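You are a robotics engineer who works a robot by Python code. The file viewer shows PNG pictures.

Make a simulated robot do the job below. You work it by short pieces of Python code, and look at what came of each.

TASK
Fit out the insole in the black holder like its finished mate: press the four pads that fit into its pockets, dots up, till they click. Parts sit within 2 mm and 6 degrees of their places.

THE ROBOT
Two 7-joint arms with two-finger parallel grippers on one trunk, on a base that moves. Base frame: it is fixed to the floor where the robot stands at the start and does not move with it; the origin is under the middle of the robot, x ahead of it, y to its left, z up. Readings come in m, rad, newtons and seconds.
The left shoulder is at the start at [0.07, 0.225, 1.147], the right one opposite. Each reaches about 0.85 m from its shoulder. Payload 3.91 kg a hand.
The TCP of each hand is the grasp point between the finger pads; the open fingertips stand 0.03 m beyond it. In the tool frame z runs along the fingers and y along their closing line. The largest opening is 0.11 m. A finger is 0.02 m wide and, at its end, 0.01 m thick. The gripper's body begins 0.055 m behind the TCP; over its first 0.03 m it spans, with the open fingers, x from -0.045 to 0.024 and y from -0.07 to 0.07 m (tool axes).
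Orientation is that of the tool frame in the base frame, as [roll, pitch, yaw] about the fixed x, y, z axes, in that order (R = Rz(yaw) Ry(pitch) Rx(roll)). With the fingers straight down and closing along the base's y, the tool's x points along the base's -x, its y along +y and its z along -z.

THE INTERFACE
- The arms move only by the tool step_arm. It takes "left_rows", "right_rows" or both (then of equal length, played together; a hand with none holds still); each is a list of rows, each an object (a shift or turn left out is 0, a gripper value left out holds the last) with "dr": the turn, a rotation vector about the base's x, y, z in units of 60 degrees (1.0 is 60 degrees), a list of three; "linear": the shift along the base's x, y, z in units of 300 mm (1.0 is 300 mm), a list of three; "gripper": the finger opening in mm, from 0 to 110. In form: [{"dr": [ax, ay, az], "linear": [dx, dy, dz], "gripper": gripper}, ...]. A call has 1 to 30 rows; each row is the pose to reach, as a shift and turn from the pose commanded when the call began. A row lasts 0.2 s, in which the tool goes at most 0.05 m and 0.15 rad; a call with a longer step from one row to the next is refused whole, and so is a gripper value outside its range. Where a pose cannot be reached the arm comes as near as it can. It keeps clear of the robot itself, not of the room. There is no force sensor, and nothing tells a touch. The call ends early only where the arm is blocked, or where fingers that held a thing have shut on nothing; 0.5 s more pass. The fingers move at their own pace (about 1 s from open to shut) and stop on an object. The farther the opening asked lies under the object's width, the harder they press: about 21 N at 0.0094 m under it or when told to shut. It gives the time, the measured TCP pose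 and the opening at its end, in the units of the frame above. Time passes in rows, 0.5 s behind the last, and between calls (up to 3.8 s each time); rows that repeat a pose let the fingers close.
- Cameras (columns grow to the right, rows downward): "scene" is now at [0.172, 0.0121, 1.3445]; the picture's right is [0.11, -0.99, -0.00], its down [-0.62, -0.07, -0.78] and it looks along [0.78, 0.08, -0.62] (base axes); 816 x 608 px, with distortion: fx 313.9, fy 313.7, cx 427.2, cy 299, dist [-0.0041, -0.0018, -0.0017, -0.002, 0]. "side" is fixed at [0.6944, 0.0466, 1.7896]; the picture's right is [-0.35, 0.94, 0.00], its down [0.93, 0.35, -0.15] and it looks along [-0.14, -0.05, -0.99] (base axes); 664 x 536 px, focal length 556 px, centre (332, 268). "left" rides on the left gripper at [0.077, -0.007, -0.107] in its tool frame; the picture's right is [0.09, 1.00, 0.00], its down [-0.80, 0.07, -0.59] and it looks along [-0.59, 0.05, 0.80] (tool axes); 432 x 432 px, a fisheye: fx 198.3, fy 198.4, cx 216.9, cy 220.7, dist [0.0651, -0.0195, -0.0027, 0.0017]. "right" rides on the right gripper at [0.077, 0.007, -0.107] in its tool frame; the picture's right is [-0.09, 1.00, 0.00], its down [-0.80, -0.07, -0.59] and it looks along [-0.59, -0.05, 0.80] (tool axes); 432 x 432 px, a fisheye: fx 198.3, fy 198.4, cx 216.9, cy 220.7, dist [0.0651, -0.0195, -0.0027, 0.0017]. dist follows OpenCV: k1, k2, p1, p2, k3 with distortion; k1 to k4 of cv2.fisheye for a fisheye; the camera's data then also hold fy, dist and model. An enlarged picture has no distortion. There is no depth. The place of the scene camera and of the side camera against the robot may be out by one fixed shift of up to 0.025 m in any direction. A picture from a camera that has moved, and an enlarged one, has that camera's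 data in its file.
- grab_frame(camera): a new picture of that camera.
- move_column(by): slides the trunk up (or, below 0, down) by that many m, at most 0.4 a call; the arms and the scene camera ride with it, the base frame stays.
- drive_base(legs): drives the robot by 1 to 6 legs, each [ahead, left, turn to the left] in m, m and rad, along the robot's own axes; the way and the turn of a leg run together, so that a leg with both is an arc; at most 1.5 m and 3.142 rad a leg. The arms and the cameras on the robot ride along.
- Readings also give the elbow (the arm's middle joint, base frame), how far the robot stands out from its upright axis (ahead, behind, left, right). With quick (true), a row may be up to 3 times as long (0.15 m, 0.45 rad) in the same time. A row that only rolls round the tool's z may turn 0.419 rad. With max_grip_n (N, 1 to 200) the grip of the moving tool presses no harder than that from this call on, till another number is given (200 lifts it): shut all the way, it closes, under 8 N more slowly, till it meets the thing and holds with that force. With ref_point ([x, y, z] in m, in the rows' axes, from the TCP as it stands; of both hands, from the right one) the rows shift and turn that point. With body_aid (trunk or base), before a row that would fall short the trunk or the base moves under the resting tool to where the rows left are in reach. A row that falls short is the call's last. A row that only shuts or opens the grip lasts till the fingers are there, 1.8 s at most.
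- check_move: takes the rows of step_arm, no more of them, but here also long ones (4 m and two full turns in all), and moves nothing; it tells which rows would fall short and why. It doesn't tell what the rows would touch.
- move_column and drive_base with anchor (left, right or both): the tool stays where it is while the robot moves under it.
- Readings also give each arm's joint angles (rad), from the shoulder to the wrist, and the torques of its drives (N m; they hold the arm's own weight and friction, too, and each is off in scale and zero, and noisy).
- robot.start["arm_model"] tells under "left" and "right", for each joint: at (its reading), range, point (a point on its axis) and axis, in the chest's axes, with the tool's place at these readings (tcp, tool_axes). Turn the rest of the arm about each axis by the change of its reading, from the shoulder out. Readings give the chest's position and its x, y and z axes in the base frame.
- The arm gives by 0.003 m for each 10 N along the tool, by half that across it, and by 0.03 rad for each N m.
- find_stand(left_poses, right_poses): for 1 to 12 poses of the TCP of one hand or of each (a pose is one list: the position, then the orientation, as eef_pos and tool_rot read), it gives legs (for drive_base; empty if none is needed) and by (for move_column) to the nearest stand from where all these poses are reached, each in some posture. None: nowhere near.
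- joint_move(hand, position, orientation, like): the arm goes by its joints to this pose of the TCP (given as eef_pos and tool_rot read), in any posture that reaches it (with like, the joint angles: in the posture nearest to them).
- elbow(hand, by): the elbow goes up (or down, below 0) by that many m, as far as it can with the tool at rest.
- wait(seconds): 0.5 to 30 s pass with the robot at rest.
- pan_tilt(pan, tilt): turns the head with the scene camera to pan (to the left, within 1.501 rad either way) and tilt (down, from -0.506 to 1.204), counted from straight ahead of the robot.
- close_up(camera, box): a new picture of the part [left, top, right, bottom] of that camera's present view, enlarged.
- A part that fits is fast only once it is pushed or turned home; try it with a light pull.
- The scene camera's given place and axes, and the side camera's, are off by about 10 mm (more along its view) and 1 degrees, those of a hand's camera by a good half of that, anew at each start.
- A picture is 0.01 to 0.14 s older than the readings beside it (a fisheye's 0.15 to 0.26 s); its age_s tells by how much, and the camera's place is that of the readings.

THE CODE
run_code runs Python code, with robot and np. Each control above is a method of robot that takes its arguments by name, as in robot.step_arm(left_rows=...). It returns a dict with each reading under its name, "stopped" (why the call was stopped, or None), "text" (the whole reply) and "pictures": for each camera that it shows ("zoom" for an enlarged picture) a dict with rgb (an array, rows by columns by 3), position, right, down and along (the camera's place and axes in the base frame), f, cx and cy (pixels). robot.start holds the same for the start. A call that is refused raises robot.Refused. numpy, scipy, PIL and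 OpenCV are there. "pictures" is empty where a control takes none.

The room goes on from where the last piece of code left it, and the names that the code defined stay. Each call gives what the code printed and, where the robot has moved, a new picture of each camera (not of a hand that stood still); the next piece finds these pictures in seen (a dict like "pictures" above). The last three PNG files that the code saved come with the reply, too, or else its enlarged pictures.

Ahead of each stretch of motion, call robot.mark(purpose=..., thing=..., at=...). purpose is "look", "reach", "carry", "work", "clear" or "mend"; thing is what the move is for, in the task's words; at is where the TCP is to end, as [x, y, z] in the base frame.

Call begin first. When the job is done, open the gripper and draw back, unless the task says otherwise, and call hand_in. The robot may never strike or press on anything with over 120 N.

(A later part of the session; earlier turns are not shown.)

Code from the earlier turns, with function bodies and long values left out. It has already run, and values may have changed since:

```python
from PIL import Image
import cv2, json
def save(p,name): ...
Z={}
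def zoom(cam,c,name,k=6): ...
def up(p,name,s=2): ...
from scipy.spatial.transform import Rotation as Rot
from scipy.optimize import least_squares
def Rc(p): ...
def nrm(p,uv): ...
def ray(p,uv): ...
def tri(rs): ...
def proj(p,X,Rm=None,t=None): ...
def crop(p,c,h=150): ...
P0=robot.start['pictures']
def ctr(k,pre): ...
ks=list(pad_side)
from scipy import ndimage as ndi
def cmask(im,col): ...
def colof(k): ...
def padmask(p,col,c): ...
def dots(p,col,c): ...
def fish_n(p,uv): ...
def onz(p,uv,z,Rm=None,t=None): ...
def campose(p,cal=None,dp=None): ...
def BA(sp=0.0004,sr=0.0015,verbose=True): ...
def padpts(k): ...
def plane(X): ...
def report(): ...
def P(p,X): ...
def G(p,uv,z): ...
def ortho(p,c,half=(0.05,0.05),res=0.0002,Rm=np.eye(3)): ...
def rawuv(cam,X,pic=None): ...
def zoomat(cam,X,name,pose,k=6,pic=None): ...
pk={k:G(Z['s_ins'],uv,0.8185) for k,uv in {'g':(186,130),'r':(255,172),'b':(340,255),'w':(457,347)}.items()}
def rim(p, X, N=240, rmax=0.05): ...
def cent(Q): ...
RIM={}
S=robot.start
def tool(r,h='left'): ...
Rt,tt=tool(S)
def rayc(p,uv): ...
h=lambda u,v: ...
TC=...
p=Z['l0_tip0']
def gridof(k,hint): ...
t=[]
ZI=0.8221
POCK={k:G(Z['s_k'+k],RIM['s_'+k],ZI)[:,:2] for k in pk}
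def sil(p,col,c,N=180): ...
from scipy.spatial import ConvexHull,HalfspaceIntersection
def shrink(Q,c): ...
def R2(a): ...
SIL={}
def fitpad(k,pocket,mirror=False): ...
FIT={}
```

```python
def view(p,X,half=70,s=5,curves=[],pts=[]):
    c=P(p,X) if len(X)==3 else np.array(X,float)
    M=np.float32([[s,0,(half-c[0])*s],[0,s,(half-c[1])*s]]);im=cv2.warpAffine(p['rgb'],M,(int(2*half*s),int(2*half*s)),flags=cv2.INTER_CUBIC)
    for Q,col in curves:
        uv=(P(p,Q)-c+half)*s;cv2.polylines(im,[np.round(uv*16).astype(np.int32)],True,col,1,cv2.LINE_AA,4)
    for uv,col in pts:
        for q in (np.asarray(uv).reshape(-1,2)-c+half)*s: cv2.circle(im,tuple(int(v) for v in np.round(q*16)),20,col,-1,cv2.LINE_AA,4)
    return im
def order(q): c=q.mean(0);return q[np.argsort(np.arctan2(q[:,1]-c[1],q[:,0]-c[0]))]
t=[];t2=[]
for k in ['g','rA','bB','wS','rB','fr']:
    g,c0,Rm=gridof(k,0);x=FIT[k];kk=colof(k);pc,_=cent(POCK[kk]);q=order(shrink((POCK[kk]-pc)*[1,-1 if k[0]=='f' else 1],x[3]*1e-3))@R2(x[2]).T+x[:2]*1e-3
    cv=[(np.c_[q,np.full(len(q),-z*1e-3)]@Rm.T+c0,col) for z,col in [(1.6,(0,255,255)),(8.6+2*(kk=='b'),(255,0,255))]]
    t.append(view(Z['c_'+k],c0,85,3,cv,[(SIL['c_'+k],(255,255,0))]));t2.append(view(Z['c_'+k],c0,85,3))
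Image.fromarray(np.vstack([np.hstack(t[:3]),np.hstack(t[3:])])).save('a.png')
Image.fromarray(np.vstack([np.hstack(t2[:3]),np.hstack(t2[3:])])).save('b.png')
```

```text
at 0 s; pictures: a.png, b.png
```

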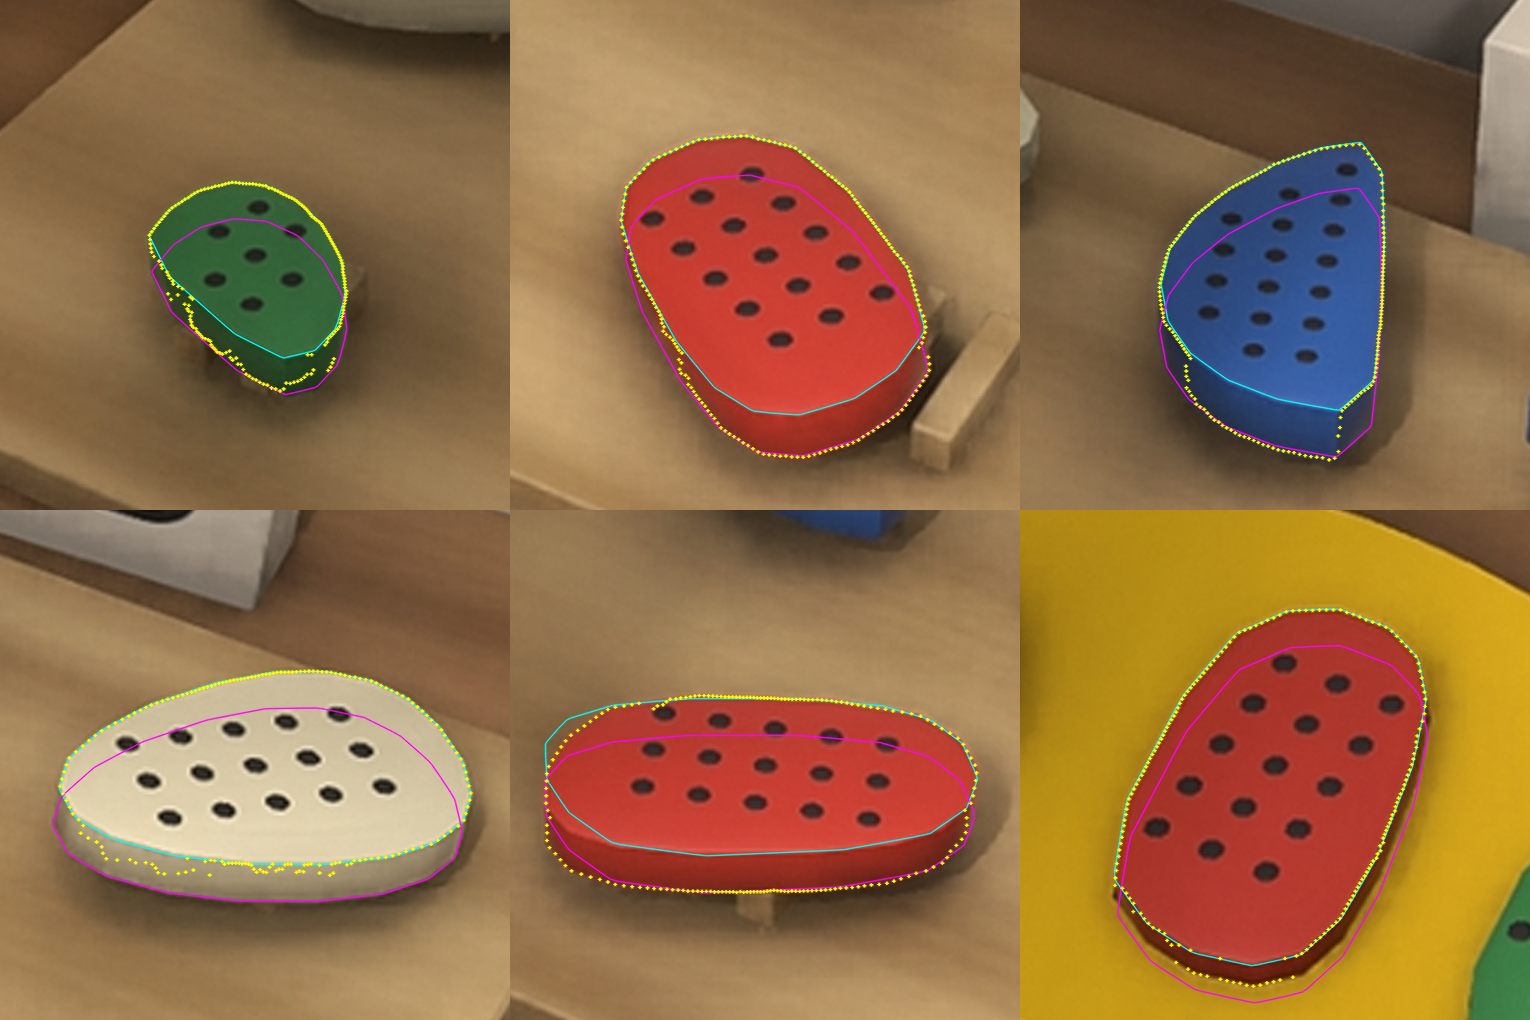

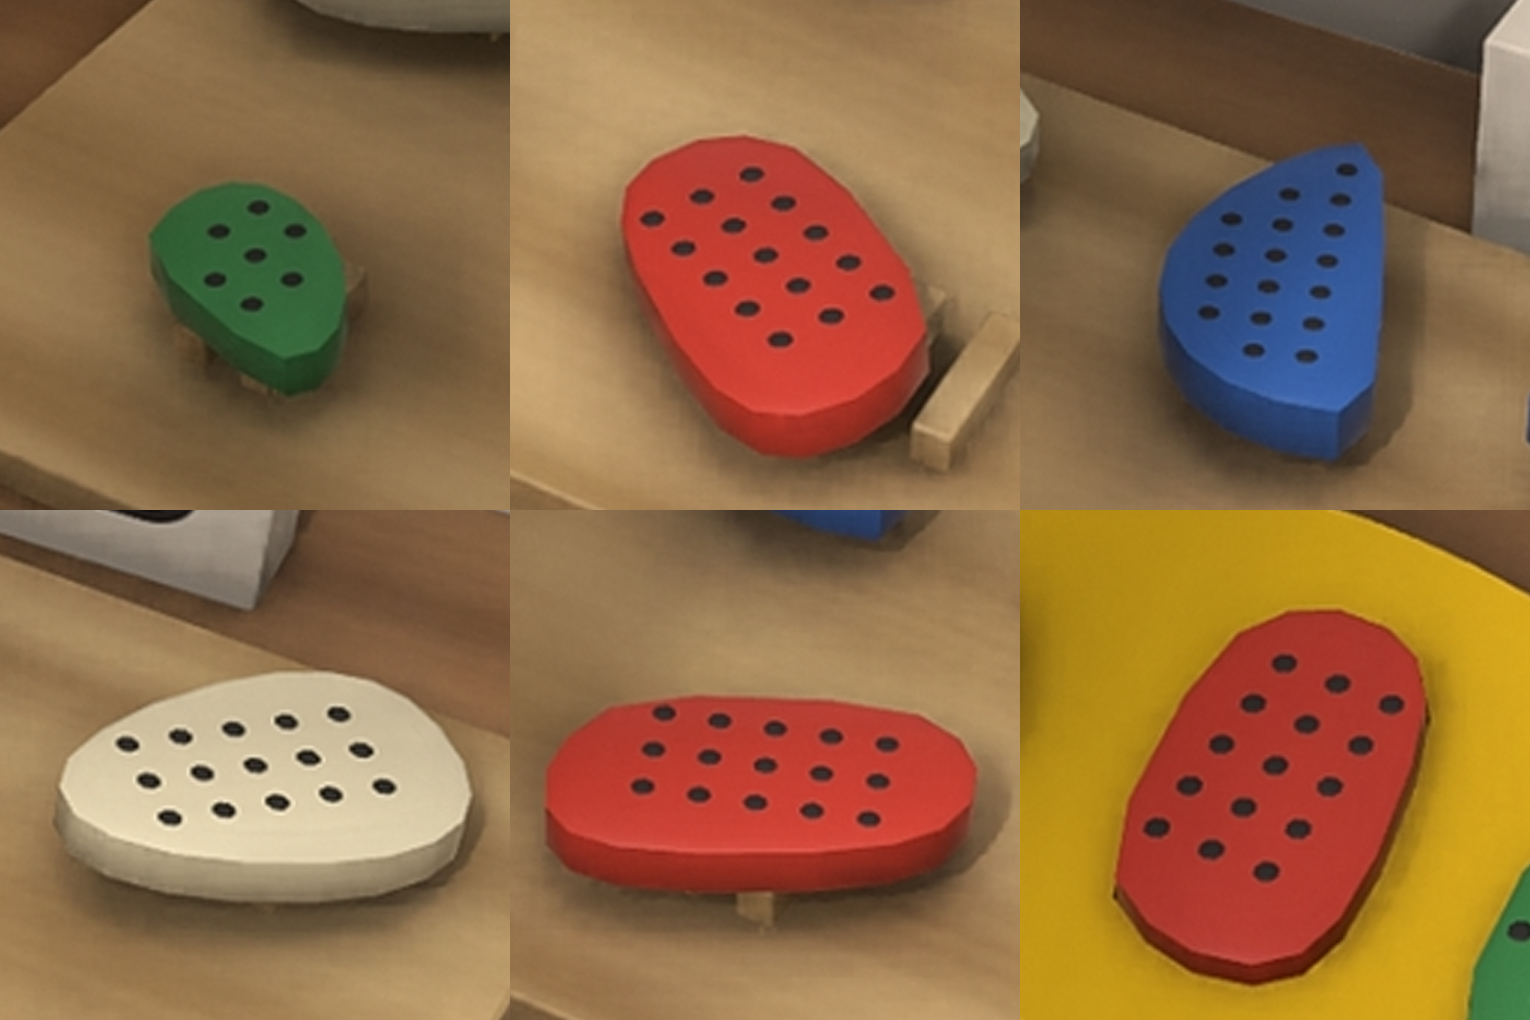

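```python
ps=dict(P0['side']);ps['cam']='side';ps['pose']='side0'
pc_=dict(P0['scene']);pc_['cam']='scene';pc_['pose']='scene0'
def T2(a,b): 
    X,e=tri([rayc(Z[v] if isinstance(v,str) else v,uv) for v,uv in (a,b)]);return X,round(e[0]*1000,2)
print('board corners',T2(('s_pads',(250,15)),('c_pads',(657,568))),T2(('s_pads',(76,180)),('c_pads',(808,310))),T2(('s_pads',(567,350)),('c_fin',(336,66))),T2(('s_pads',(394,527)),('c_pads',(175,82))))
print('table far right corner',T2((ps,(143,383)),(pc_,(550,309))))
print('sign top',T2(('s_pads',(89,286)),('c_pads',(709,165))),T2(('s_pads',(232,423)),('c_pads',(433,85))))
print('shelf front foot',G(Z['c_tip0'],(612,460),0.802),'shelf corner top',T2((ps,(441,492)),(pc_,(355,241))))
print('table edge',G(ps,[(352,164),(370,168),(664,405),(340,172)],0.802))
def rpy(psi): return [np.pi,0,np.radians(psi)+np.pi]
poses={'g':[[0.8195,0.1427,0.85,30],[0.4735,0.005,0.853,-44]],'r':[[0.74,-0.0256,0.85,-160],[0.483,0.054,0.853,-35]],'b':[[0.872,0.044,0.85,-180],[0.514,0.117,0.853,-108]],'w':[[0.80,-0.106,0.85,-72],[0.54,0.199,0.853,68]]}
for hand in ['left','right']:
    for k,l in poses.items():
        r=robot.find_stand(**{hand+'_poses':[p[:3]+rpy(p[3]) for p in l]});print(hand,k,r['text'])
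    r=robot.find_stand(**{hand+'_poses':[p[:3]+rpy(p[3]) for l in poses.values() for p in l]});print(hand,'all',r['text'])
zoom('scene',(400,470),'c_low',2.2);save(Z['c_low'],'a.png');zoom('right',(230,130),'r_low',2);up(Z['r_low'],'b.png')
Z['c_low']['pose']='scene0';Z['r_low']['pose']='right0'
```

```text
board corners (array([ 0.6638, -0.0875,  0.8076]), np.float64(0.34)) (array([ 0.8227, -0.1646,  0.807 ]), np.float64(0.18)) (array([0.8128, 0.2182, 0.807 ]), np.float64(0.08)) (array([0.9699, 0.1414, 0.8077]), np.float64(0.11))
table far right corner (array([ 0.8618, -0.2411,  0.7941]), np.float64(0.68))
sign top (array([ 0.8843, -0.1211,  0.8385]), np.float64(0.49)) (array([0.9361, 0.0081, 0.8386]), np.float64(0.39))
shelf front foot [0.8629 0.2485 0.802 ] shelf corner top (array([0.8267, 0.258 , 0.9893]), np.float64(0.7))
table edge [[ 0.3616 -0.0309  0.802 ]
 [ 0.3575  0.003   0.802 ]
 [ 0.5864  0.6234  0.802 ]
 [ 0.3838 -0.0465  0.802 ]]
left g legs: [[0.15, 0.075, 0.0], [0.0, 0.0, -0.524]]
by: 0.0
left r legs: [[0.15, -0.225, 0.0]]
by: 0.0
left b legs: [[0.15, 0.075, 0.0], [0.0, 0.0, -1.047]]
by: 0.1
left w legs: [[0.15, -0.225, 0.0], [0.0, 0.0, -0.262]]
by: -0.1
left all legs: [[0.15, 0.15, 0.0], [0.0, 0.0, -1.047]]
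by: 0.1
right g legs: [[0.225, 0.225, 0.0], [0.0, 0.0, 0.262]]
by: 0.1
right r legs: [[0.15, 0.075, 0.0]]
by: -0.1
right b legs: [[0.225, 0.225, 0.0], [0.0, 0.0, 0.524]]
by: 0.1
right w legs: [[0.15, 0.075, 0.0], [0.0, 0.0, 0.262]]
by: 0.0
right all legs: [[0.225, 0.225, 0.0], [0.0, 0.0, 0.262]]
by: 0.1
at 0 s; pictures: scene, side, a.png, b.png
```

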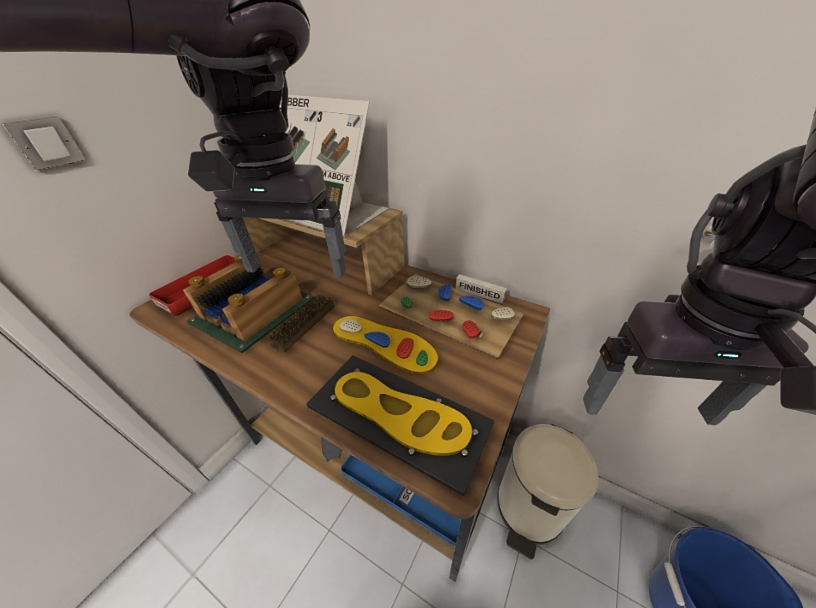

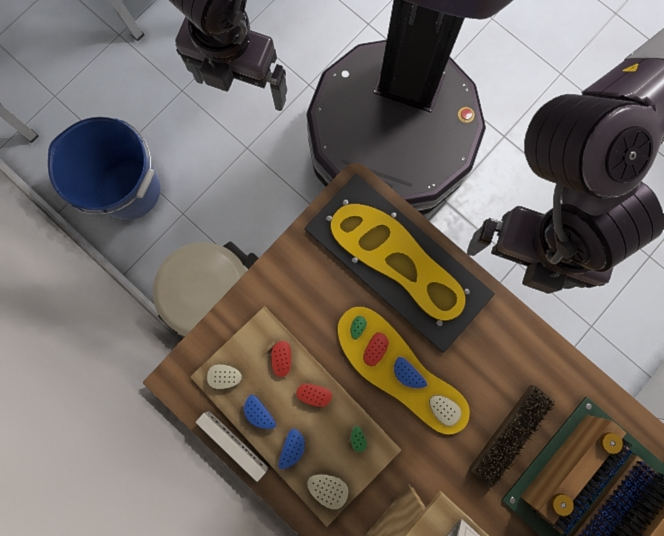

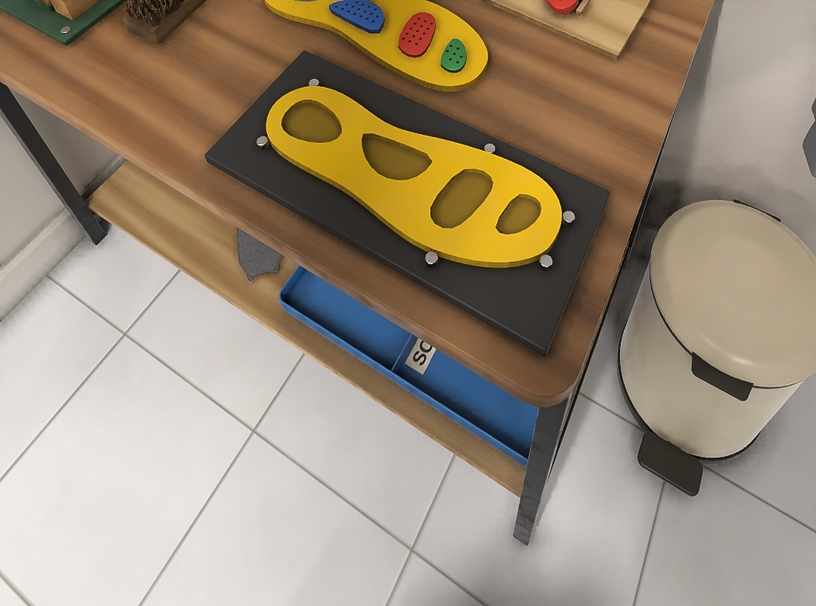

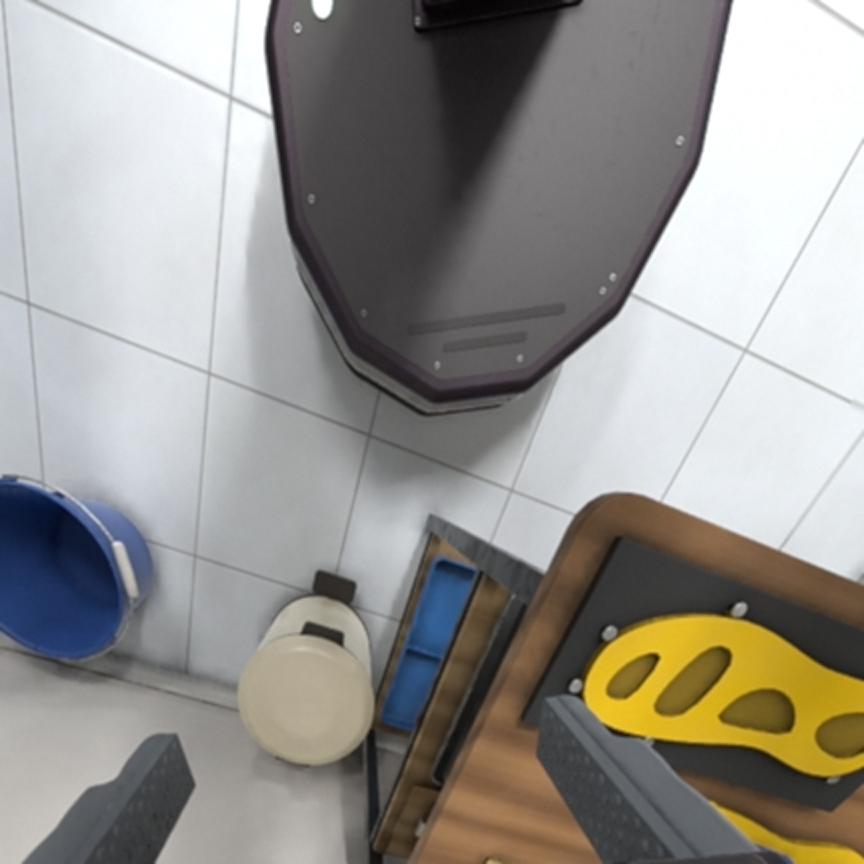

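```python
cl=Z['c_low'];rl=Z['r_low']
print('leg R foot',G(cl,[(513,535),(528,545)],0),'from right cam',G(rl,[h(430,514),h(426,530)],0))
print('leg L foot',G(cl,[(97,245),(107,236)],0))
for z in (0.15,0.2,0.25): print('shelf edge',z,G(cl,[(521,496),(88,208)],z))
print('bin pedal',G(cl,[(638,466),(697,494)],0.03),'lid',T2((ps,(205,288)),(pc_,(555,466))))
print('wall skirting',G(pc_,[(600,497),(690,535)],0))
print('left wall/door',G(pc_,[(205,481),(250,443),(80,608),(190,493)],0))
print('base outline',G(ps,[(309,110),(311,147),(324,69),(358,45),(485,128),(478,88),(470,170),(440,196)],0.2))
print('base outline',G(ps,[(309,110),(311,147),(324,69),(358,45),(485,128),(478,88),(470,170),(440,196)],0.25))
AM=robot.start['arm_model']
def fk(hand,q):
    m=AM[hand];R=np.eye(3);t=np.zeros(3);ax=[];pt=[]
    for i in range(7):
        a=np.array(m['axis'][i]);a/=np.linalg.norm(a);p=np.array(m['point'][i]);ax.append(R@a);pt.append(R@p+t)
        th=q[i]-m['at'][i];K=np.array([[0,-a[2],a[1]],[a[2],0,-a[0]],[-a[1],a[0],0]]);Ri=np.eye(3)+np.sin(th)*K+(1-np.cos(th))*K@K
        t=R@(p-Ri@p)+t;R=R@Ri
    return R@np.array(m['tool_axes']).T,R@np.array(m['tcp'])+t,np.array(ax),np.array(pt)
for hand in ['left']:
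    q=np.array(AM[hand]['at'])
    for e in (0.035,0.2,0.4,0.6,0.8,1.0,1.4):
        q[3]=e;R_,t_,ax,pt=fk(hand,q);print(e,np.linalg.norm(pt[5]-pt[1]),np.linalg.norm(t_-pt[5]))
print(fk('left',S['left_joint angles'])[1]@np.array(S['chest axes'])+S['chest position'])
```

```text
leg R foot [[ 0.4142 -0.0289  0.    ]
 [ 0.4054 -0.0517  0.    ]] from right cam [[ 0.4139 -0.052   0.    ]
 [ 0.4421 -0.0609  0.    ]]
leg L foot [[0.7624 0.826  0.    ]
 [0.7821 0.8155 0.    ]]
shelf edge 0.15 [[ 0.4308 -0.0326  0.15  ]
 [ 0.7626  0.7896  0.15  ]]
shelf edge 0.2 [[ 0.4207 -0.0305  0.2   ]
 [ 0.7386  0.7574  0.2   ]]
shelf edge 0.25 [[ 0.4105 -0.0284  0.25  ]
 [ 0.7146  0.7252  0.25  ]]
bin pedal [[ 0.5118 -0.2176  0.03  ]
 [ 0.4869 -0.3038  0.03  ]] lid (array([ 0.6515, -0.3179,  0.3529]), np.float64(3.69))
wall skirting [[ 0.7174 -0.5899  0.    ]
 [ 0.6273 -0.8676  0.    ]]
left wall/door [[0.6052 0.9534 0.    ]
 [0.7698 0.859  0.    ]
 [0.2247 1.0985 0.    ]
 [0.5586 0.9829 0.    ]]
base outline [[ 0.034  -0.2619  0.2   ]
 [ 0.1424 -0.2152  0.2   ]
 [-0.1071 -0.2653  0.2   ]
 [-0.2183 -0.194   0.2   ]
 [-0.0946  0.2572  0.2   ]
 [-0.2104  0.1982  0.2   ]
 [ 0.047   0.255   0.2   ]
 [ 0.1539  0.1961  0.2   ]]
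base outline [[ 0.0552 -0.252   0.25  ]
 [ 0.1602 -0.2067  0.25  ]
 [-0.0815 -0.2553  0.25  ]
 [-0.1892 -0.1862  0.25  ]
 [-0.0693  0.2507  0.25  ]
 [-0.1815  0.1936  0.25  ]
 [ 0.0678  0.2486  0.25  ]
 [ 0.1714  0.1915  0.25  ]]
0.035 0.5984558205586108 0.1900052630849998
0.2 0.5988703109448328 0.19000526308499985
0.4 0.5939986045241725 0.1900052630849999
0.6 0.5832880366035562 0.19000526308499976
0.8 0.5668510572121539 0.19000526308499982
1.0 0.544861064538337 0.19000526308499985
1.4 0.4852172842471728 0.19000526308499985
[0.5179 0.2335 1.1418]
at 0 s; pictures: none, as the robot has not moved
```

```python
# insole axis from the mirrored mate
kmap={'g':'g','r':'rA','b':'bB','w':'wS'}
A=[];B=[]
for k in 'grbw':
    g,c0,Rm=gridof('f'+k,0);x=FIT['f'+k];A.append((c0+Rm@np.r_[x[:2]*1e-3,0])[:2]);B.append(cent(POCK[k])[0])
A=np.array(A)@R2(np.radians(-20.877));B=np.array(B);a=(A-A.mean(0))*[1,-1];b=B-B.mean(0)
ang=np.angle(((b[:,0]+1j*b[:,1])*np.conj(a[:,0]+1j*a[:,1])).sum());print(np.degrees(ang),(a@R2(ang).T-b)*1000)
def dense(q,step=0.0003):
    q=order(q);o=[]
    for a,b in zip(q,np.roll(q,-1,0)): o.append(np.linspace(a,b,max(1,int(np.linalg.norm(b-a)/step)),endpoint=False))
    return np.vstack(o)
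OUT={k:dense(shrink(POCK[k]-cent(POCK[k])[0],0.00045)) for k in 'grbw'}
for k,c in zip('grbw',[-44,-35,72,68]):
    print(k)
    for psi in range(c-16,c+17,4):
        row=[]
        for dx in (-0.004,0,0.004,0.008):
            q=OUT[k]@R2(np.radians(psi));m=np.abs(q[:,0]-dx)<0.01;qq=q[m];u=qq[qq[:,1]>qq[:,1].max()-0.0003,0];l=qq[qq[:,1]<qq[:,1].min()+0.0003,0]
            row.append('%.1f u[%3d %3d] l[%3d %3d]'%(np.ptp(qq[:,1])*1000,u.min()*1000,u.max()*1000,l.min()*1000,l.max()*1000))
        print(psi,' | '.join(row))
r=robot.check_move(left_rows=[{'linear':[0.2,0,-0.95],'dr':[0,0,0.5]},{'linear':[0.2,0,-0.95],'dr':[0,0,1.5]},{'linear':[0.2,0,-0.95],'dr':[0,0,2.5]}]);print(r)
```

```text
157.84827411144394 [[-0.0346  0.0215]
 [ 0.0565 -0.0066]
 [-0.0018  0.0096]
 [-0.0201 -0.0246]]
g
-60 27.3 u[  4   5] l[ -9   0] | 28.0 u[  7   9] l[ -9   0] | 28.0 u[  7   9] l[ -5   0] | 28.0 u[  7   9] l[ -1   0]
-56 26.6 u[  4   5] l[ -6   0] | 27.2 u[  8   9] l[ -6   0] | 27.2 u[  8  10] l[ -5   0] | 27.2 u[  8  10] l[ -1   0]
-52 25.9 u[  3   5] l[ -4   1] | 26.3 u[  7   9] l[ -4   1] | 26.4 u[  7  10] l[ -4   1] | 26.4 u[  7  10] l[ -1   1]
-48 25.3 u[  1   5] l[ -4   4] | 25.4 u[  1   9] l[ -4   4] | 25.5 u[  1  11] l[ -4   4] | 25.5 u[  1  11] l[ -1   4]
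-44 25.0 u[  1   5] l[ -3   5] | 25.0 u[  1   9] l[ -3   6] | 25.0 u[  1   9] l[ -3   6] | 25.0 u[  1   9] l[ -1   6]
-40 25.1 u[  1   5] l[  0   5] | 25.1 u[  1   5] l[  0   6] | 25.1 u[  1   5] l[  0   6] | 25.1 u[  1   5] l[  0   6]
-36 25.2 u[  1   5] l[  1   5] | 25.2 u[  1   5] l[  1   8] | 25.2 u[  1   5] l[  1   8] | 25.2 u[  1   5] l[  1   8]
-32 25.1 u[ -1   5] l[  1   5] | 25.1 u[ -1   5] l[  1   9] | 25.1 u[ -1   5] l[  1   9] | 25.1 u[ -1   5] l[  1   9]
-28 25.5 u[-12   5] l[  2   5] | 25.6 u[ -9   5] l[  3   9] | 25.6 u[ -5   5] l[  3   9] | 25.5 u[ -1   5] l[  3   9]
r
-51 38.2 u[  3   5] l[-13 -11] | 38.0 u[  6   9] l[ -9  -7] | 37.7 u[ 10  13] l[ -5  -4] | 37.1 u[ 11  16] l[ -1   0]
-47 36.6 u[  3   5] l[-13 -10] | 36.4 u[  3   9] l[ -9  -6] | 36.1 u[  4  13] l[ -5  -2] | 35.7 u[  4  17] l[ -1   0]
-43 35.2 u[  3   5] l[-13  -3] | 35.2 u[  3   9] l[ -9  -2] | 35.1 u[  3  12] l[ -5  -2] | 34.7 u[  3  12] l[ -1   0]
-39 34.3 u[  3   5] l[-11  -1] | 34.3 u[  3   9] l[ -9  -1] | 34.3 u[  3   9] l[ -5  -1] | 34.1 u[  3   9] l[ -1   2]
-35 33.3 u[  1   5] l[ -8   5] | 33.4 u[  3   9] l[ -8   9] | 33.4 u[  3   9] l[ -5  10] | 33.4 u[  3   9] l[ -1  10]
-31 33.3 u[-11   5] l[  1   5] | 33.4 u[ -9   9] l[  3   9] | 33.4 u[ -5   9] l[  3  13] | 33.4 u[ -1   9] l[  3  13]
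-27 34.5 u[-11  -4] l[  3   5] | 34.6 u[ -9  -4] l[  4   9] | 34.5 u[ -5  -1] l[  5  13] | 34.2 u[ -1   2] l[  5  17]
-23 35.6 u[-13  -5] l[  4   5] | 36.0 u[ -9  -5] l[  6   9] | 36.0 u[ -5  -3] l[ 10  13] | 35.6 u[ -1   0] l[ 12  17]
-19 36.8 u[-13  -5] l[  4   5] | 37.4 u[ -9  -5] l[  8   9] | 37.7 u[ -5  -4] l[ 11  13] | 37.1 u[ -1   0] l[ 13  17]
b
56 38.5 u[ -2   4] l[-13 -12] | 37.5 u[ -2   4] l[ -9  -9] | 36.3 u[ -2   4] l[ -5  -4] | 35.2 u[ -1   4] l[ -1   0]
60 37.3 u[ -1   2] l[-13 -12] | 36.5 u[ -1   2] l[ -9  -8] | 35.7 u[ -1   2] l[ -5  -4] | 34.8 u[ -1   2] l[ -1   0]
64 36.0 u[ -3   3] l[-13 -11] | 35.5 u[ -3   3] l[ -9  -7] | 35.0 u[ -3   3] l[ -5  -4] | 34.4 u[ -1   3] l[ -1   0]
68 34.8 u[ -6   4] l[-13  -8] | 34.6 u[ -6   4] l[ -9  -5] | 34.3 u[ -5   4] l[ -5  -2] | 34.0 u[ -1   4] l[ -1   1]
72 34.2 u[ -6   0] l[-13   5] | 34.2 u[ -6   0] l[ -9   5] | 34.2 u[ -5   0] l[ -5   6] | 34.0 u[ -1   2] l[ -1   9]
76 34.6 u[ -5   0] l[  0   5] | 34.8 u[ -5   0] l[  2   9] | 34.8 u[ -5   0] l[  2  13] | 34.6 u[ -1   0] l[  3  17]
80 35.3 u[ -7   0] l[  3   5] | 35.7 u[ -7   0] l[  6   9] | 36.0 u[ -5   0] l[ 10  13] | 36.2 u[ -1   0] l[ 13  17]
84 36.0 u[-10   0] l[  4   5] | 36.7 u[ -9   0] l[  7   9] | 37.2 u[ -5   0] l[ 11  13] | 37.7 u[ -1   0] l[ 16  17]
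88 37.3 u[ -9  -4] l[  4   5] | 38.2 u[ -9  -4] l[  8   9] | 38.9 u[ -5  -2] l[ 12  13] | 39.4 u[ -1   0] l[ 16  17]
w
52 41.9 u[  2   5] l[ -9   0] | 42.2 u[  5   9] l[ -9   0] | 42.3 u[  6  11] l[ -5   0] | 42.1 u[  6  11] l[ -1   3]
56 41.2 u[  3   5] l[ -7   5] | 41.2 u[  3   9] l[ -7   5] | 41.2 u[  3  12] l[ -5   5] | 41.2 u[  3  12] l[ -1   5]
60 41.0 u[  4   5] l[ -1   5] | 41.0 u[  4   9] l[ -1   6] | 41.0 u[  4  11] l[ -1   6] | 41.0 u[  4  11] l[ -1   6]
64 40.5 u[  3   5] l[  0   5] | 40.6 u[  5   9] l[  0   9] | 40.6 u[  5   9] l[  0  10] | 40.6 u[  5   9] l[  0  10]
68 40.3 u[  0   5] l[  1   5] | 40.6 u[  3   9] l[  3   9] | 40.6 u[  3  10] l[  3  10] | 40.6 u[  3  10] l[  3  10]
72 40.5 u[  0   5] l[  3   5] | 40.7 u[  0   9] l[  5   9] | 40.7 u[  0  10] l[  5   9] | 40.7 u[  0  10] l[  5   9]
76 41.0 u[ -1   5] l[  4   5] | 41.0 u[ -1   5] l[  4   9] | 41.0 u[ -1   5] l[  4  12] | 41.0 u[ -1   5] l[  4  12]
80 41.3 u[ -8   5] l[  3   5] | 41.3 u[ -8   5] l[  3   9] | 41.3 u[ -5   5] l[  4  12] | 41.3 u[ -1   5] l[  4  12]
84 42.1 u[ -9   0] l[  3   5] | 42.4 u[ -9   0] l[  6   9] | 42.4 u[ -5   0] l[  6  11] | 42.2 u[ -1   3] l[  6  11]
{'stopped': None, 'text': 'left hand would fall short: row 2, 3 (row 2: joint 5, 7 at its end (1 is at the shoulder); short by 0.001 m and 0.716 rad; another posture of the arm reaches the last pose; with body_aid the robot looks for a place from which the rows are in reach)', 'left hand would fall short': 'row 2, 3 (row 2: joint 5, 7 at its end (1 is at the shoulder); short by 0.001 m and 0.716 rad; another posture of the arm reaches the last pose; with body_aid the robot looks for a place from which the rows are in reach)', 'pictures': {}}
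at 0 s; pictures: scene, side
```

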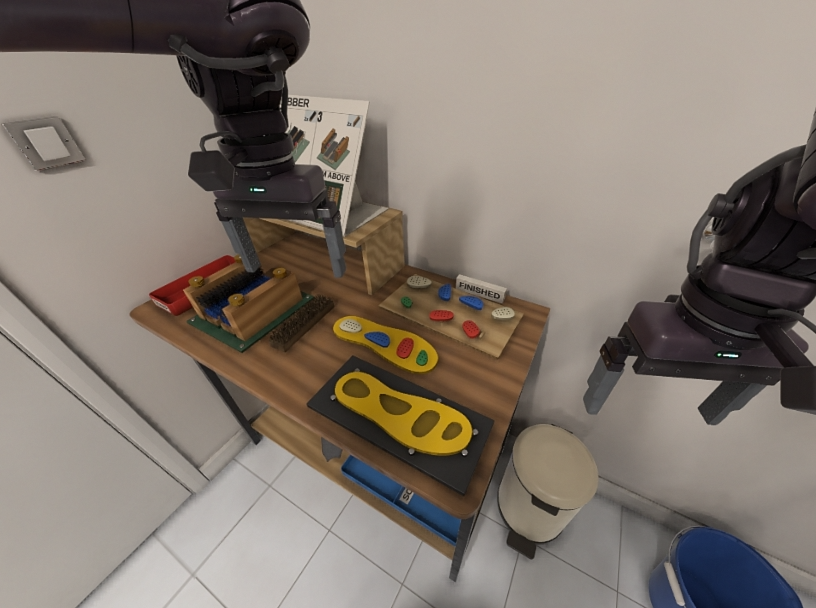

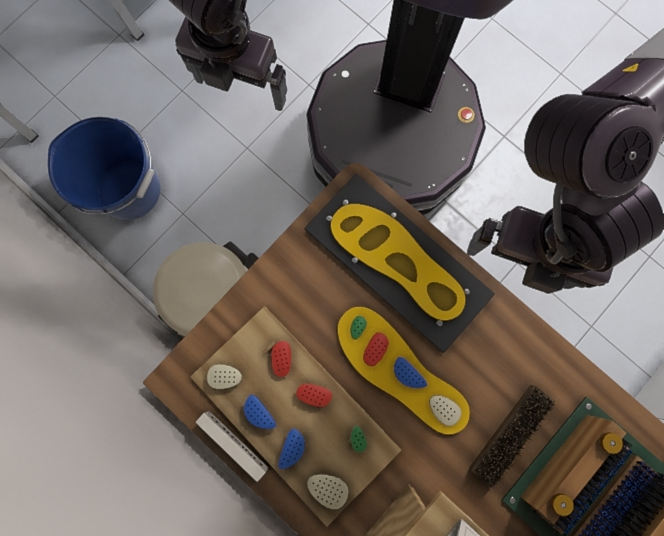

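```python
def Rz(a): return Rot.from_euler('z',a,degrees=True).as_matrix()
RD=np.diag([-1.,1,-1])
def Rdown(psi): return Rz(psi)@RD
def ik(hand,Rg,tg,q0,iters=40,k=0.3):
    lim=np.array(AM[hand]['range']);q=np.array(q0,float);mid=lim.mean(1);hw=(lim[:,1]-lim[:,0])/2
    for it in range(iters):
        R_,t_,ax,pt=fk(hand,q);e=np.r_[tg-t_,0.3*Rot.from_matrix(Rg@R_.T).as_rotvec()]
        J=np.vstack([np.cross(ax,t_-pt).T,0.3*ax.T]);Jp=J.T@np.linalg.inv(J@J.T+1e-4*np.eye(6))
        u=(q-mid)/hw;g=-u**7;g[6]=0;g[3]=0
        n=np.linalg.svd(J)[2][-1];dq=Jp@e+(k*n*np.clip(n@g,-.5,.5) if it<iters-4 else 0);dq*=min(1,0.3/np.abs(dq).max());q+=dq
        q[3]=max(q[3],0.15)
    q[6]=(q[6]+np.pi)%(2*np.pi)-np.pi
    return q,np.linalg.norm(e),np.minimum(q-lim[:,0],lim[:,1]-q),pt[3]
nT=np.array([np.cos(np.radians(-22.1)),np.sin(np.radians(-22.1))]);tT=np.array([-nT[1],nT[0]])
poses={'g':[[0.8195,0.1427,0.85,30],[0.4735,0.005,0.853,-43.5]],'r':[[0.74,-0.0256,0.85,-158.5],[0.483,0.054,0.853,-33]],'b':[[0.872,0.044,0.85,0],[0.514,0.117,0.853,72]],'w':[[0.80,-0.106,0.85,-74],[0.54,0.199,0.853,66]]}
def evalstand(hand,n,t,H,dz):
    b=np.r_[nT*n+tT*t,1.147+dz];print('---',hand,b,H)
    for k,l in poses.items():
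        for p in l:
            q,e,m,el=ik(hand,Rdown(p[3]-H),Rz(-H)@(np.array(p[:3])-b),AM[hand]['at'])
            print(k,p[3],np.round(q,2),'err %.3f'%e,'margin %.2f'%m[[0,1,2,4,5]].min(),'elbow',np.round(Rz(H)@el+b,2))
evalstand('left',0.095,0.10,-45,0.0)
evalstand('left',0.095,0.12,-55,0.05)
evalstand('right',0.095,0.35,10,0.03)
```

```text
--- left [0.1256 0.0569 1.147 ] -45
g 30 [ 1.79  1.35 -1.97  1.33 -1.41  0.09  2.86] err 0.000 margin 0.06 elbow [0.59 0.31 1.16]
g -43.5 [ 1.91  1.06 -2.09  2.49 -1.31 -0.07  2.98] err 0.000 margin 0.16 elbow [0.62 0.24 1.19]
r -158.5 [ 1.83  1.03 -2.05  1.55 -1.32  0.14  0.09] err 0.000 margin 0.15 elbow [0.62 0.23 1.18]
r -33 [ 1.85  1.34 -2.03  2.58 -1.42 -0.12  3.  ] err 0.000 margin 0.05 elbow [0.6  0.31 1.16]
b 0 [ 1.72  0.92 -2.06  0.89 -1.34  0.3   2.34] err 0.000 margin 0.13 elbow [0.63 0.19 1.17]
b 72 [ 1.09  1.73 -1.29  2.58 -1.41 -0.12 -1.82] err 0.000 margin 0.06 elbow [0.53 0.4  1.17]
w -74 [ 1.73  0.66 -2.07  1.01 -1.3   0.32  1.42] err 0.000 margin 0.17 elbow [0.63 0.12 1.18]
w 66 [ 0.87  2.15 -1.27  2.53 -1.1  -0.03 -2.35] err 0.000 margin 0.36 elbow [0.44 0.43 1.25]
--- left [0.1332 0.0754 1.197 ] -55
g 30 [ 1.41  1.61 -1.7   1.42 -1.29  0.05  2.88] err 0.000 margin 0.18 elbow [0.61 0.32 1.19]
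g -43.5 [ 1.55  1.26 -1.96  2.49 -1.32 -0.32  2.96] err 0.000 margin 0.15 elbow [0.65 0.22 1.19]
r -158.5 [ 1.6   1.3  -1.88  1.62 -1.29 -0.01  0.09] err 0.000 margin 0.18 elbow [0.64 0.23 1.19]
r -33 [ 1.29  1.53 -1.74  2.56 -1.32 -0.38  2.94] err 0.000 margin 0.14 elbow [0.62 0.3  1.19]
b 0 [ 1.56  1.22 -1.89  1.04 -1.29  0.16  2.37] err 0.000 margin 0.18 elbow [0.65 0.21 1.19]
b 72 [ 1.03  1.91 -1.6   2.57 -1.12 -0.33 -1.92] err 0.000 margin 0.35 elbow [0.55 0.37 1.24]
w -74 [ 1.6   0.95 -1.95  1.15 -1.26  0.16  1.46] err 0.000 margin 0.21 elbow [0.66 0.13 1.2 ]
w 66 [ 0.98  2.27 -1.71  2.5  -0.9  -0.22 -2.48] err 0.000 margin 0.29 elbow [0.47 0.41 1.29]
--- right [0.2197 0.2885 1.177 ] 10
g 30 [ 1.69  0.59 -2.01  1.27 -1.24  0.2   1.91] err 0.000 margin 0.23 elbow [ 0.6  -0.03  1.2 ]
g -43.5 [ 0.95  1.84 -1.38  2.6  -1.22 -0.26 -3.06] err 0.000 margin 0.25 elbow [ 0.33 -0.22  1.22]
r -158.5 [ 1.71  1.17 -1.96  1.62 -1.31  0.04 -1.33] err 0.000 margin 0.16 elbow [ 0.5  -0.16  1.19]
r -33 [ 1.33  1.56 -1.69  2.61 -1.39 -0.3  -2.95] err 0.000 margin 0.08 elbow [ 0.4  -0.21  1.17]
b 0 [ 1.64  0.61 -2.02  0.92 -1.27  0.29  2.08] err 0.000 margin 0.20 elbow [ 0.6  -0.03  1.19]
b 72 [ 1.72  1.15 -2.04  2.51 -1.32 -0.23  1.81] err 0.000 margin 0.15 elbow [ 0.51 -0.16  1.19]
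w -74 [ 1.67  1.07 -1.97  1.18 -1.3   0.16 -3.12] err 0.000 margin 0.17 elbow [ 0.52 -0.14  1.19]
w 66 [ 1.78  0.73 -2.06  2.35 -1.21 -0.12  2.16] err 0.000 margin 0.25 elbow [ 0.58 -0.06  1.22]
at 0 s; pictures: none, as the robot has not moved
```

```python
def emul(hand,n,t,H,dz,seq):
    R0,t0=tool(S,hand);b=np.r_[nT*n+tT*t,dz];rows=[];names=[];last=H
    for nm,p in seq:
        X=Rz(-H)@(np.array(p[:3])-b)
        rows.append({'linear':list((X-t0)/0.3),'dr':[0,0,((p[3]-H+180)%360-180)/60]});names.append(nm)
    try: r=robot.check_move(**{hand+'_rows':rows});return r['text']
    except robot.Refused as e: return 'REF '+str(e)
def mkseq(order_,flip={}):
    s=[]
    for k in order_:
        a,b=[np.array(p,float)+[0,0,0,flip.get(k,0)] for p in poses[k]]
        s+=[(k+'pad',a),(k+'mid',(a+b)/2+[0,0,0.06,0]),(k+'pock',b)]
    return s
seq=mkseq('grbw',{'r':180,'w':180})
for n,t,H,dz in [(0.095,0.35,0,0),(0.095,0.35,0,-0.05),(0.095,0.42,0,0),(0.095,0.48,0,0),(0.095,0.48,5,0),(0.095,0.55,5,0),(0.095,0.55,5,0.04),(0.07,0.48,12,0.0),(0.05,0.45,20,0.0),(0.05,0.3,20,0.0)]:
    print(n,t,H,dz,np.round(nT*n+tT*t,3),emul('right',n,t,H,dz,seq)[:230])
```

```text
0.095 0.35 0 0 [0.22  0.289] right hand would fall short: row 3, 4, 6, 12 (row 3: joint 5, 7 at its end (1 is at the shoulder); short by 0.134 m and 0.436 rad; another posture of the arm reaches the last pose; with body_aid the robot looks for a place from wh
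0.095 0.35 0 -0.05 [0.22  0.289] right hand would fall short: row 3, 4, 6, 7, 12 (row 3: joint 5, 7 at its end (1 is at the shoulder); short by 0.14 m and 0.454 rad; another posture of the arm reaches the last pose; with body_aid the robot looks for a place from 
0.095 0.42 0 0 [0.246 0.353] right hand would fall short: row 3, 4, 6, 7, 9, 12 (row 3: joint 3, 5 at its end (1 is at the shoulder); short by 0.092 m and 0.314 rad; another posture of the arm reaches the last pose; with body_aid the robot looks for a place f
0.095 0.48 0 0 [0.269 0.409] right hand would fall short: row 3, 4, 5, 6, 7, 9, 10, 12 (row 3: joint 3, 5 at its end (1 is at the shoulder); short by 0.164 m and 0.524 rad; the last pose is in reach with the trunk moved by 0.05 m; with body_aid the robot look
0.095 0.48 5 0 [0.269 0.409] right hand would fall short: row 2, 3, 4, 5, 6, 7, 9, 10, 11, 12 (row 2: joint 3, 5 at its end (1 is at the shoulder); short by 0.019 m and 0.052 rad; the last pose is in reach with the trunk moved by 0.05 m; with body_aid the rob
0.095 0.55 5 0 [0.295 0.474] right hand would fall short: row 2, 3, 4, 5, 6, 7, 8, 9, 10, 11, 12 (row 2: joint 3, 5 at its end (1 is at the shoulder); short by 0.071 m and 0.227 rad; the last pose is in reach with the trunk moved by 0.1 m; with body_aid the r
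0.095 0.55 5 0.04 [0.295 0.474] right hand would fall short: row 2, 3, 4, 8, 9, 10, 11, 12 (row 2: joint 3, 5 at its end (1 is at the shoulder); short by 0.048 m and 0.157 rad; the last pose is in reach with the trunk moved by 0.05 m; with body_aid the robot loo
0.07 0.48 12 0.0 [0.245 0.418] right hand would fall short: row 2, 3, 4, 5, 6, 7, 8, 9, 10, 11, 12 (row 2: joint 3, 5 at its end (1 is at the shoulder); short by 0.065 m and 0.209 rad; the last pose is in reach with the trunk moved by 0.05 m; with body_aid the 
0.05 0.45 20 0.0 [0.216 0.398] right hand would fall short: row 2, 3, 4, 5, 6, 7, 8, 9, 10, 11, 12 (row 2: joint 3, 5 at its end (1 is at the shoulder); short by 0.1 m and 0.332 rad; the last pose is in reach with the trunk moved by 0.05 m; with body_aid the ro
0.05 0.3 20 0.0 [0.159 0.259] right hand would fall short: row 3, 4, 5, 6, 7, 12 (row 3: joint 3, 5, 7 at its end (1 is at the shoulder); short by 0.143 m and 0.471 rad; another posture of the arm reaches the last pose; with body_aid the robot looks for a plac
at 0 s; pictures: scene, side
```

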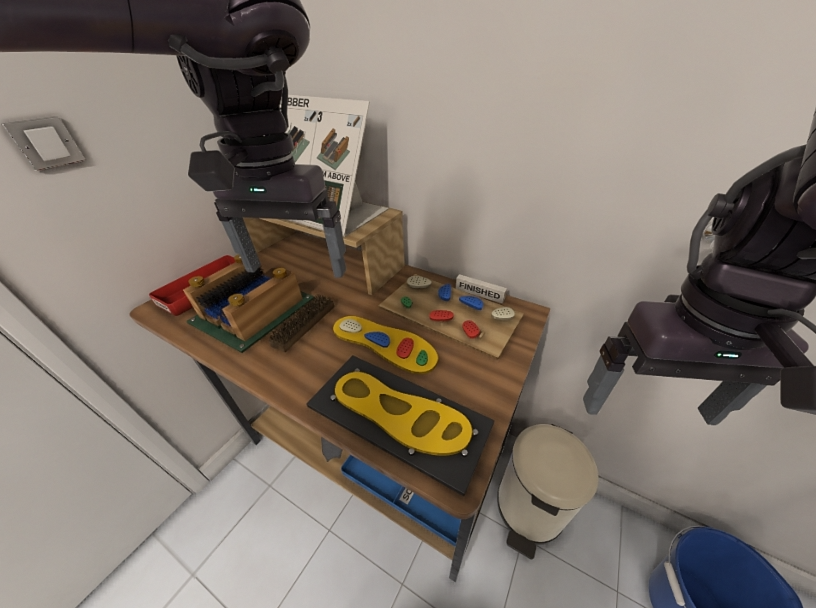

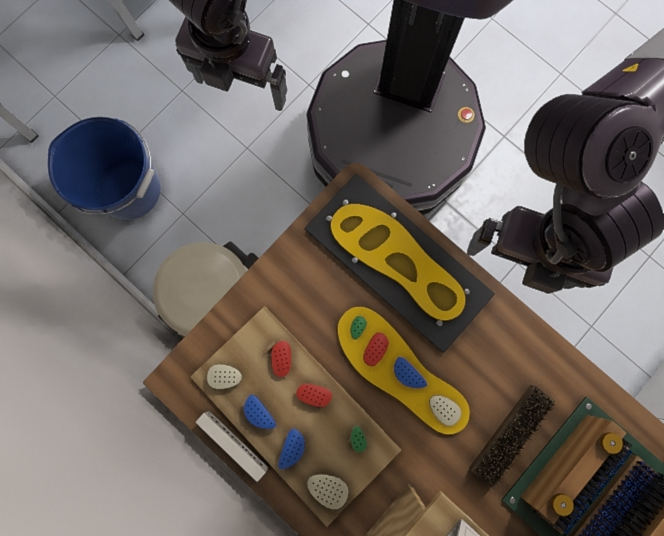

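```python
import time,re
def chk(hand,pts):
    R0,t0=tool(S,hand)
    return robot.check_move(**{hand+'_rows':[{'linear':list((np.array(p[:3])-t0)/0.3),'dr':[0,0,p[3]/60]} for p in pts]})['text']
t0_=time.time()
print(chk('right',[[0.5,-0.2,0.9,60]]),time.time()-t0_)
def short(tx):
    m=re.search(r'fall short: row ([\d, ]+) \(',tx);return [int(v) for v in m.group(1).split(',')] if m else []
for z in (0.85,0.80,0.75,0.70):
    for y in (-0.35,-0.22,-0.1,0.0):
        xs=np.arange(0.46,0.15,-0.02);a=chk('right',[[0.5,y,z,70]]+[[x,y,z,70] for x in xs]);sa=short(a)
        xf=np.arange(0.5,0.75,0.01);b=chk('right',[[x,y,z,30] for x in xf]);sb=short(b)
        print(z,y,'near fail',round(xs[sa[0]-2],2) if sa else None,a[a.find('('):][:50],'| far fail',round(xf[sb[0]-1],2) if sb else None,b[b.find('('):][:50])
print(time.time()-t0_)
```

```text
every row is in reach 0.1600959300994873
0.85 -0.35 near fail 0.3 (row 10: joint 3, 5 at its end (1 is at the should | far fail 0.67 (row 18: joint 3 at its end (1 is at the shoulder)
0.85 -0.22 near fail 0.26 (row 12: joint 4, 5 at its end (1 is at the should | far fail 0.69 (row 20: joint 3 at its end (1 is at the shoulder)
0.85 -0.1 near fail 0.22 (row 14: joint 4, 5 at its end (1 is at the should | far fail 0.68 (row 19: joint 3 at its end (1 is at the shoulder)
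0.85 0.0 near fail 0.2 (row 15: the arm would meet the robot's body; shor | far fail 0.65 (row 16: joint 3 at its end (1 is at the shoulder)
0.8 -0.35 near fail 0.18 (row 16: joint 4, 5 at its end (1 is at the should | far fail 0.67 (row 18: joint 3 at its end (1 is at the shoulder)
0.8 -0.22 near fail 0.24 (row 13: joint 4 at its end (1 is at the shoulder) | far fail 0.68 (row 19: joint 3 at its end (1 is at the shoulder)
0.8 -0.1 near fail 0.18 (row 16: joint 4, 5 at its end (1 is at the should | far fail 0.67 (row 18: joint 3 at its end (1 is at the shoulder)
0.8 0.0 near fail 0.18 (row 16: the arm would meet the robot's body; shor | far fail 0.64 (row 15: joint 3 at its end (1 is at the shoulder)
0.75 -0.35 near fail None h | far fail 0.66 (row 17: joint 3 at its end (1 is at the shoulder)
0.75 -0.22 near fail 0.18 (row 16: joint 4 at its end (1 is at the shoulder) | far fail 0.67 (row 18: joint 3 at its end (1 is at the shoulder)
0.75 -0.1 near fail 0.16 (row 17: the arm would meet the robot's body; shor | far fail 0.66 (row 17: joint 3 at its end (1 is at the shoulder)
0.75 0.0 near fail 0.18 (row 16: the arm would meet the robot's body; shor | far fail 0.63 (row 14: joint 3 at its end (1 is at the shoulder)
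0.7 -0.35 near fail None h | far fail 0.65 (row 16: joint 3 at its end (1 is at the shoulder)
0.7 -0.22 near fail None h | far fail 0.66 (row 17: joint 3 at its end (1 is at the shoulder)
0.7 -0.1 near fail None h | far fail 0.64 (row 15: joint 3 at its end (1 is at the shoulder)
0.7 0.0 near fail 0.16 (row 17: the arm would meet the robot's body; shor | far fail 0.61 (row 12: joint 3 at its end (1 is at the shoulder)
23.404635190963745
at 0 s; pictures: scene, side
```

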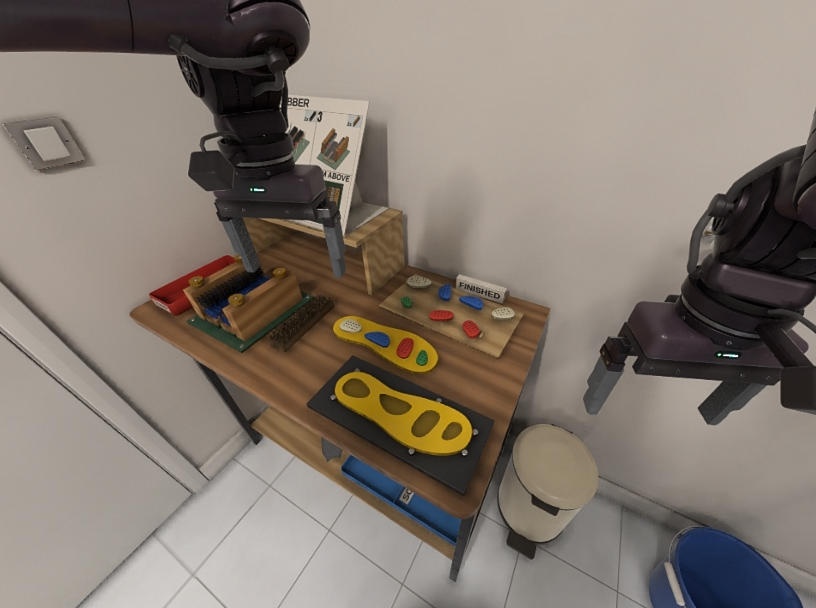

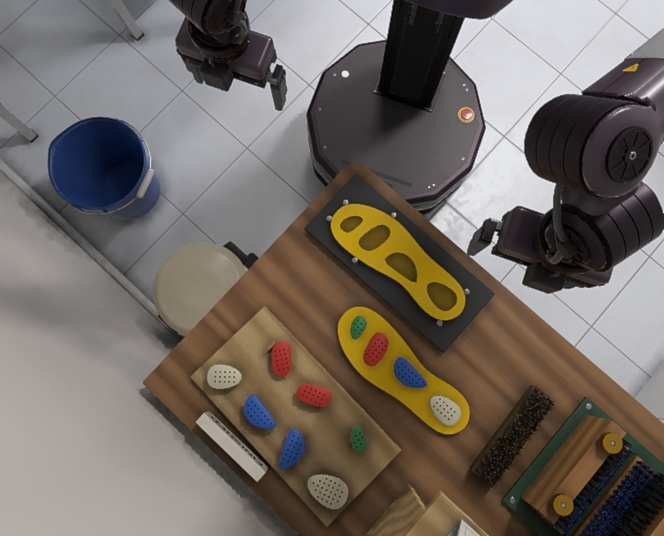

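```python
def mkseq(order_,flip={}):
    s=[]
    for k in order_:
        a,b=[np.array(p,float)+[0,0,0,flip.get(k,0)] for p in poses[k]]
        s+=[(k+'pad',a),(k+'mid',(a+b)/2+[0,0,0.05,0]),(k+'hov',b+[0,0,0.035,0]),(k+'pock',b)]
    return s
seq=mkseq('grbw',{'r':180})
for n,t,H,dz in [(0.09,0.42,0,0.1),(0.09,0.48,0,0.1),(0.09,0.55,0,0.1),(0.09,0.55,3,0.14),(0.09,0.48,3,0.14),(0.09,0.6,5,0.12)]:
    print(n,t,H,dz,np.round(nT*n+tT*t,3),emul('right',n,t,H,dz,seq)[:170])
evalstand('right',0.09,0.5,3,0.12)
evalstand('right',0.09,0.3,10,0.10)
```

```text
0.09 0.42 0 0.1 [0.241 0.355] every row is in reach
0.09 0.48 0 0.1 [0.264 0.411] every row is in reach
0.09 0.55 0 0.1 [0.29  0.476] every row is in reach
0.09 0.55 3 0.14 [0.29  0.476] every row is in reach
0.09 0.48 3 0.14 [0.264 0.411] every row is in reach
0.09 0.6 5 0.12 [0.309 0.522] every row is in reach
--- right [0.2715 0.4294 1.267 ] 3
g 30 [ 1.41  0.77 -1.85  1.25 -1.17  0.01  1.6 ] err 0.000 margin 0.30 elbow [0.58 0.03 1.23]
g -43.5 [ 1.03  1.95 -1.85  2.21 -0.81 -0.26  2.5 ] err 0.000 margin 0.61 elbow [ 0.28 -0.08  1.31]
r -158.5 [ 1.31  1.21 -1.75  1.36 -1.14  0.   -1.74] err 0.000 margin 0.32 elbow [ 0.48 -0.06  1.23]
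r -33 [ 0.97  1.85 -1.79  2.3  -0.83 -0.36  2.49] err 0.000 margin 0.63 elbow [ 0.31 -0.09  1.3 ]
b 0 [ 1.38  0.65 -1.86  0.7  -1.19  0.2   1.74] err 0.000 margin 0.28 elbow [0.6  0.06 1.21]
b 72 [ 0.98  1.6  -1.71  2.32 -0.99 -0.45  0.95] err 0.000 margin 0.48 elbow [ 0.37 -0.09  1.26]
w -74 [ 1.33  0.94 -1.82  0.7  -1.17  0.24  2.74] err 0.000 margin 0.30 elbow [ 0.55 -0.01  1.22]
w 66 [ 1.14  1.24 -1.79  2.3  -1.17 -0.51  1.44] err 0.000 margin 0.30 elbow [ 0.47 -0.06  1.22]
--- right [0.1963 0.2441 1.247 ] 10
g 30 [ 1.47  0.38 -1.93  0.93 -1.2   0.16  1.82] err 0.000 margin 0.27 elbow [ 0.6  -0.01  1.21]
g -43.5 [ 1.08  1.48 -1.71  2.4  -1.15 -0.48 -2.96] err 0.000 margin 0.32 elbow [ 0.39 -0.25  1.22]
r -158.5 [ 1.45  0.99 -1.85  1.45 -1.19 -0.02 -1.3 ] err 0.000 margin 0.28 elbow [ 0.52 -0.17  1.22]
r -33 [ 1.24  1.24 -1.84  2.37 -1.22 -0.48 -2.9 ] err 0.000 margin 0.24 elbow [ 0.46 -0.22  1.2 ]
b 0 [ 1.41  0.3  -1.97  0.43 -1.23  0.33  1.95] err 0.000 margin 0.23 elbow [0.59 0.01 1.19]
b 72 [ 1.42  0.91 -1.96  2.25 -1.22 -0.38  1.78] err 0.000 margin 0.25 elbow [ 0.53 -0.15  1.21]
w -74 [ 1.43  0.9  -1.85  1.01 -1.2   0.13 -3.09] err 0.000 margin 0.27 elbow [ 0.54 -0.15  1.22]
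w 66 [ 1.52  0.56 -2.    2.07 -1.18 -0.25  2.06] err 0.000 margin 0.29 elbow [ 0.58 -0.06  1.23]
at 0 s; pictures: scene, side
```

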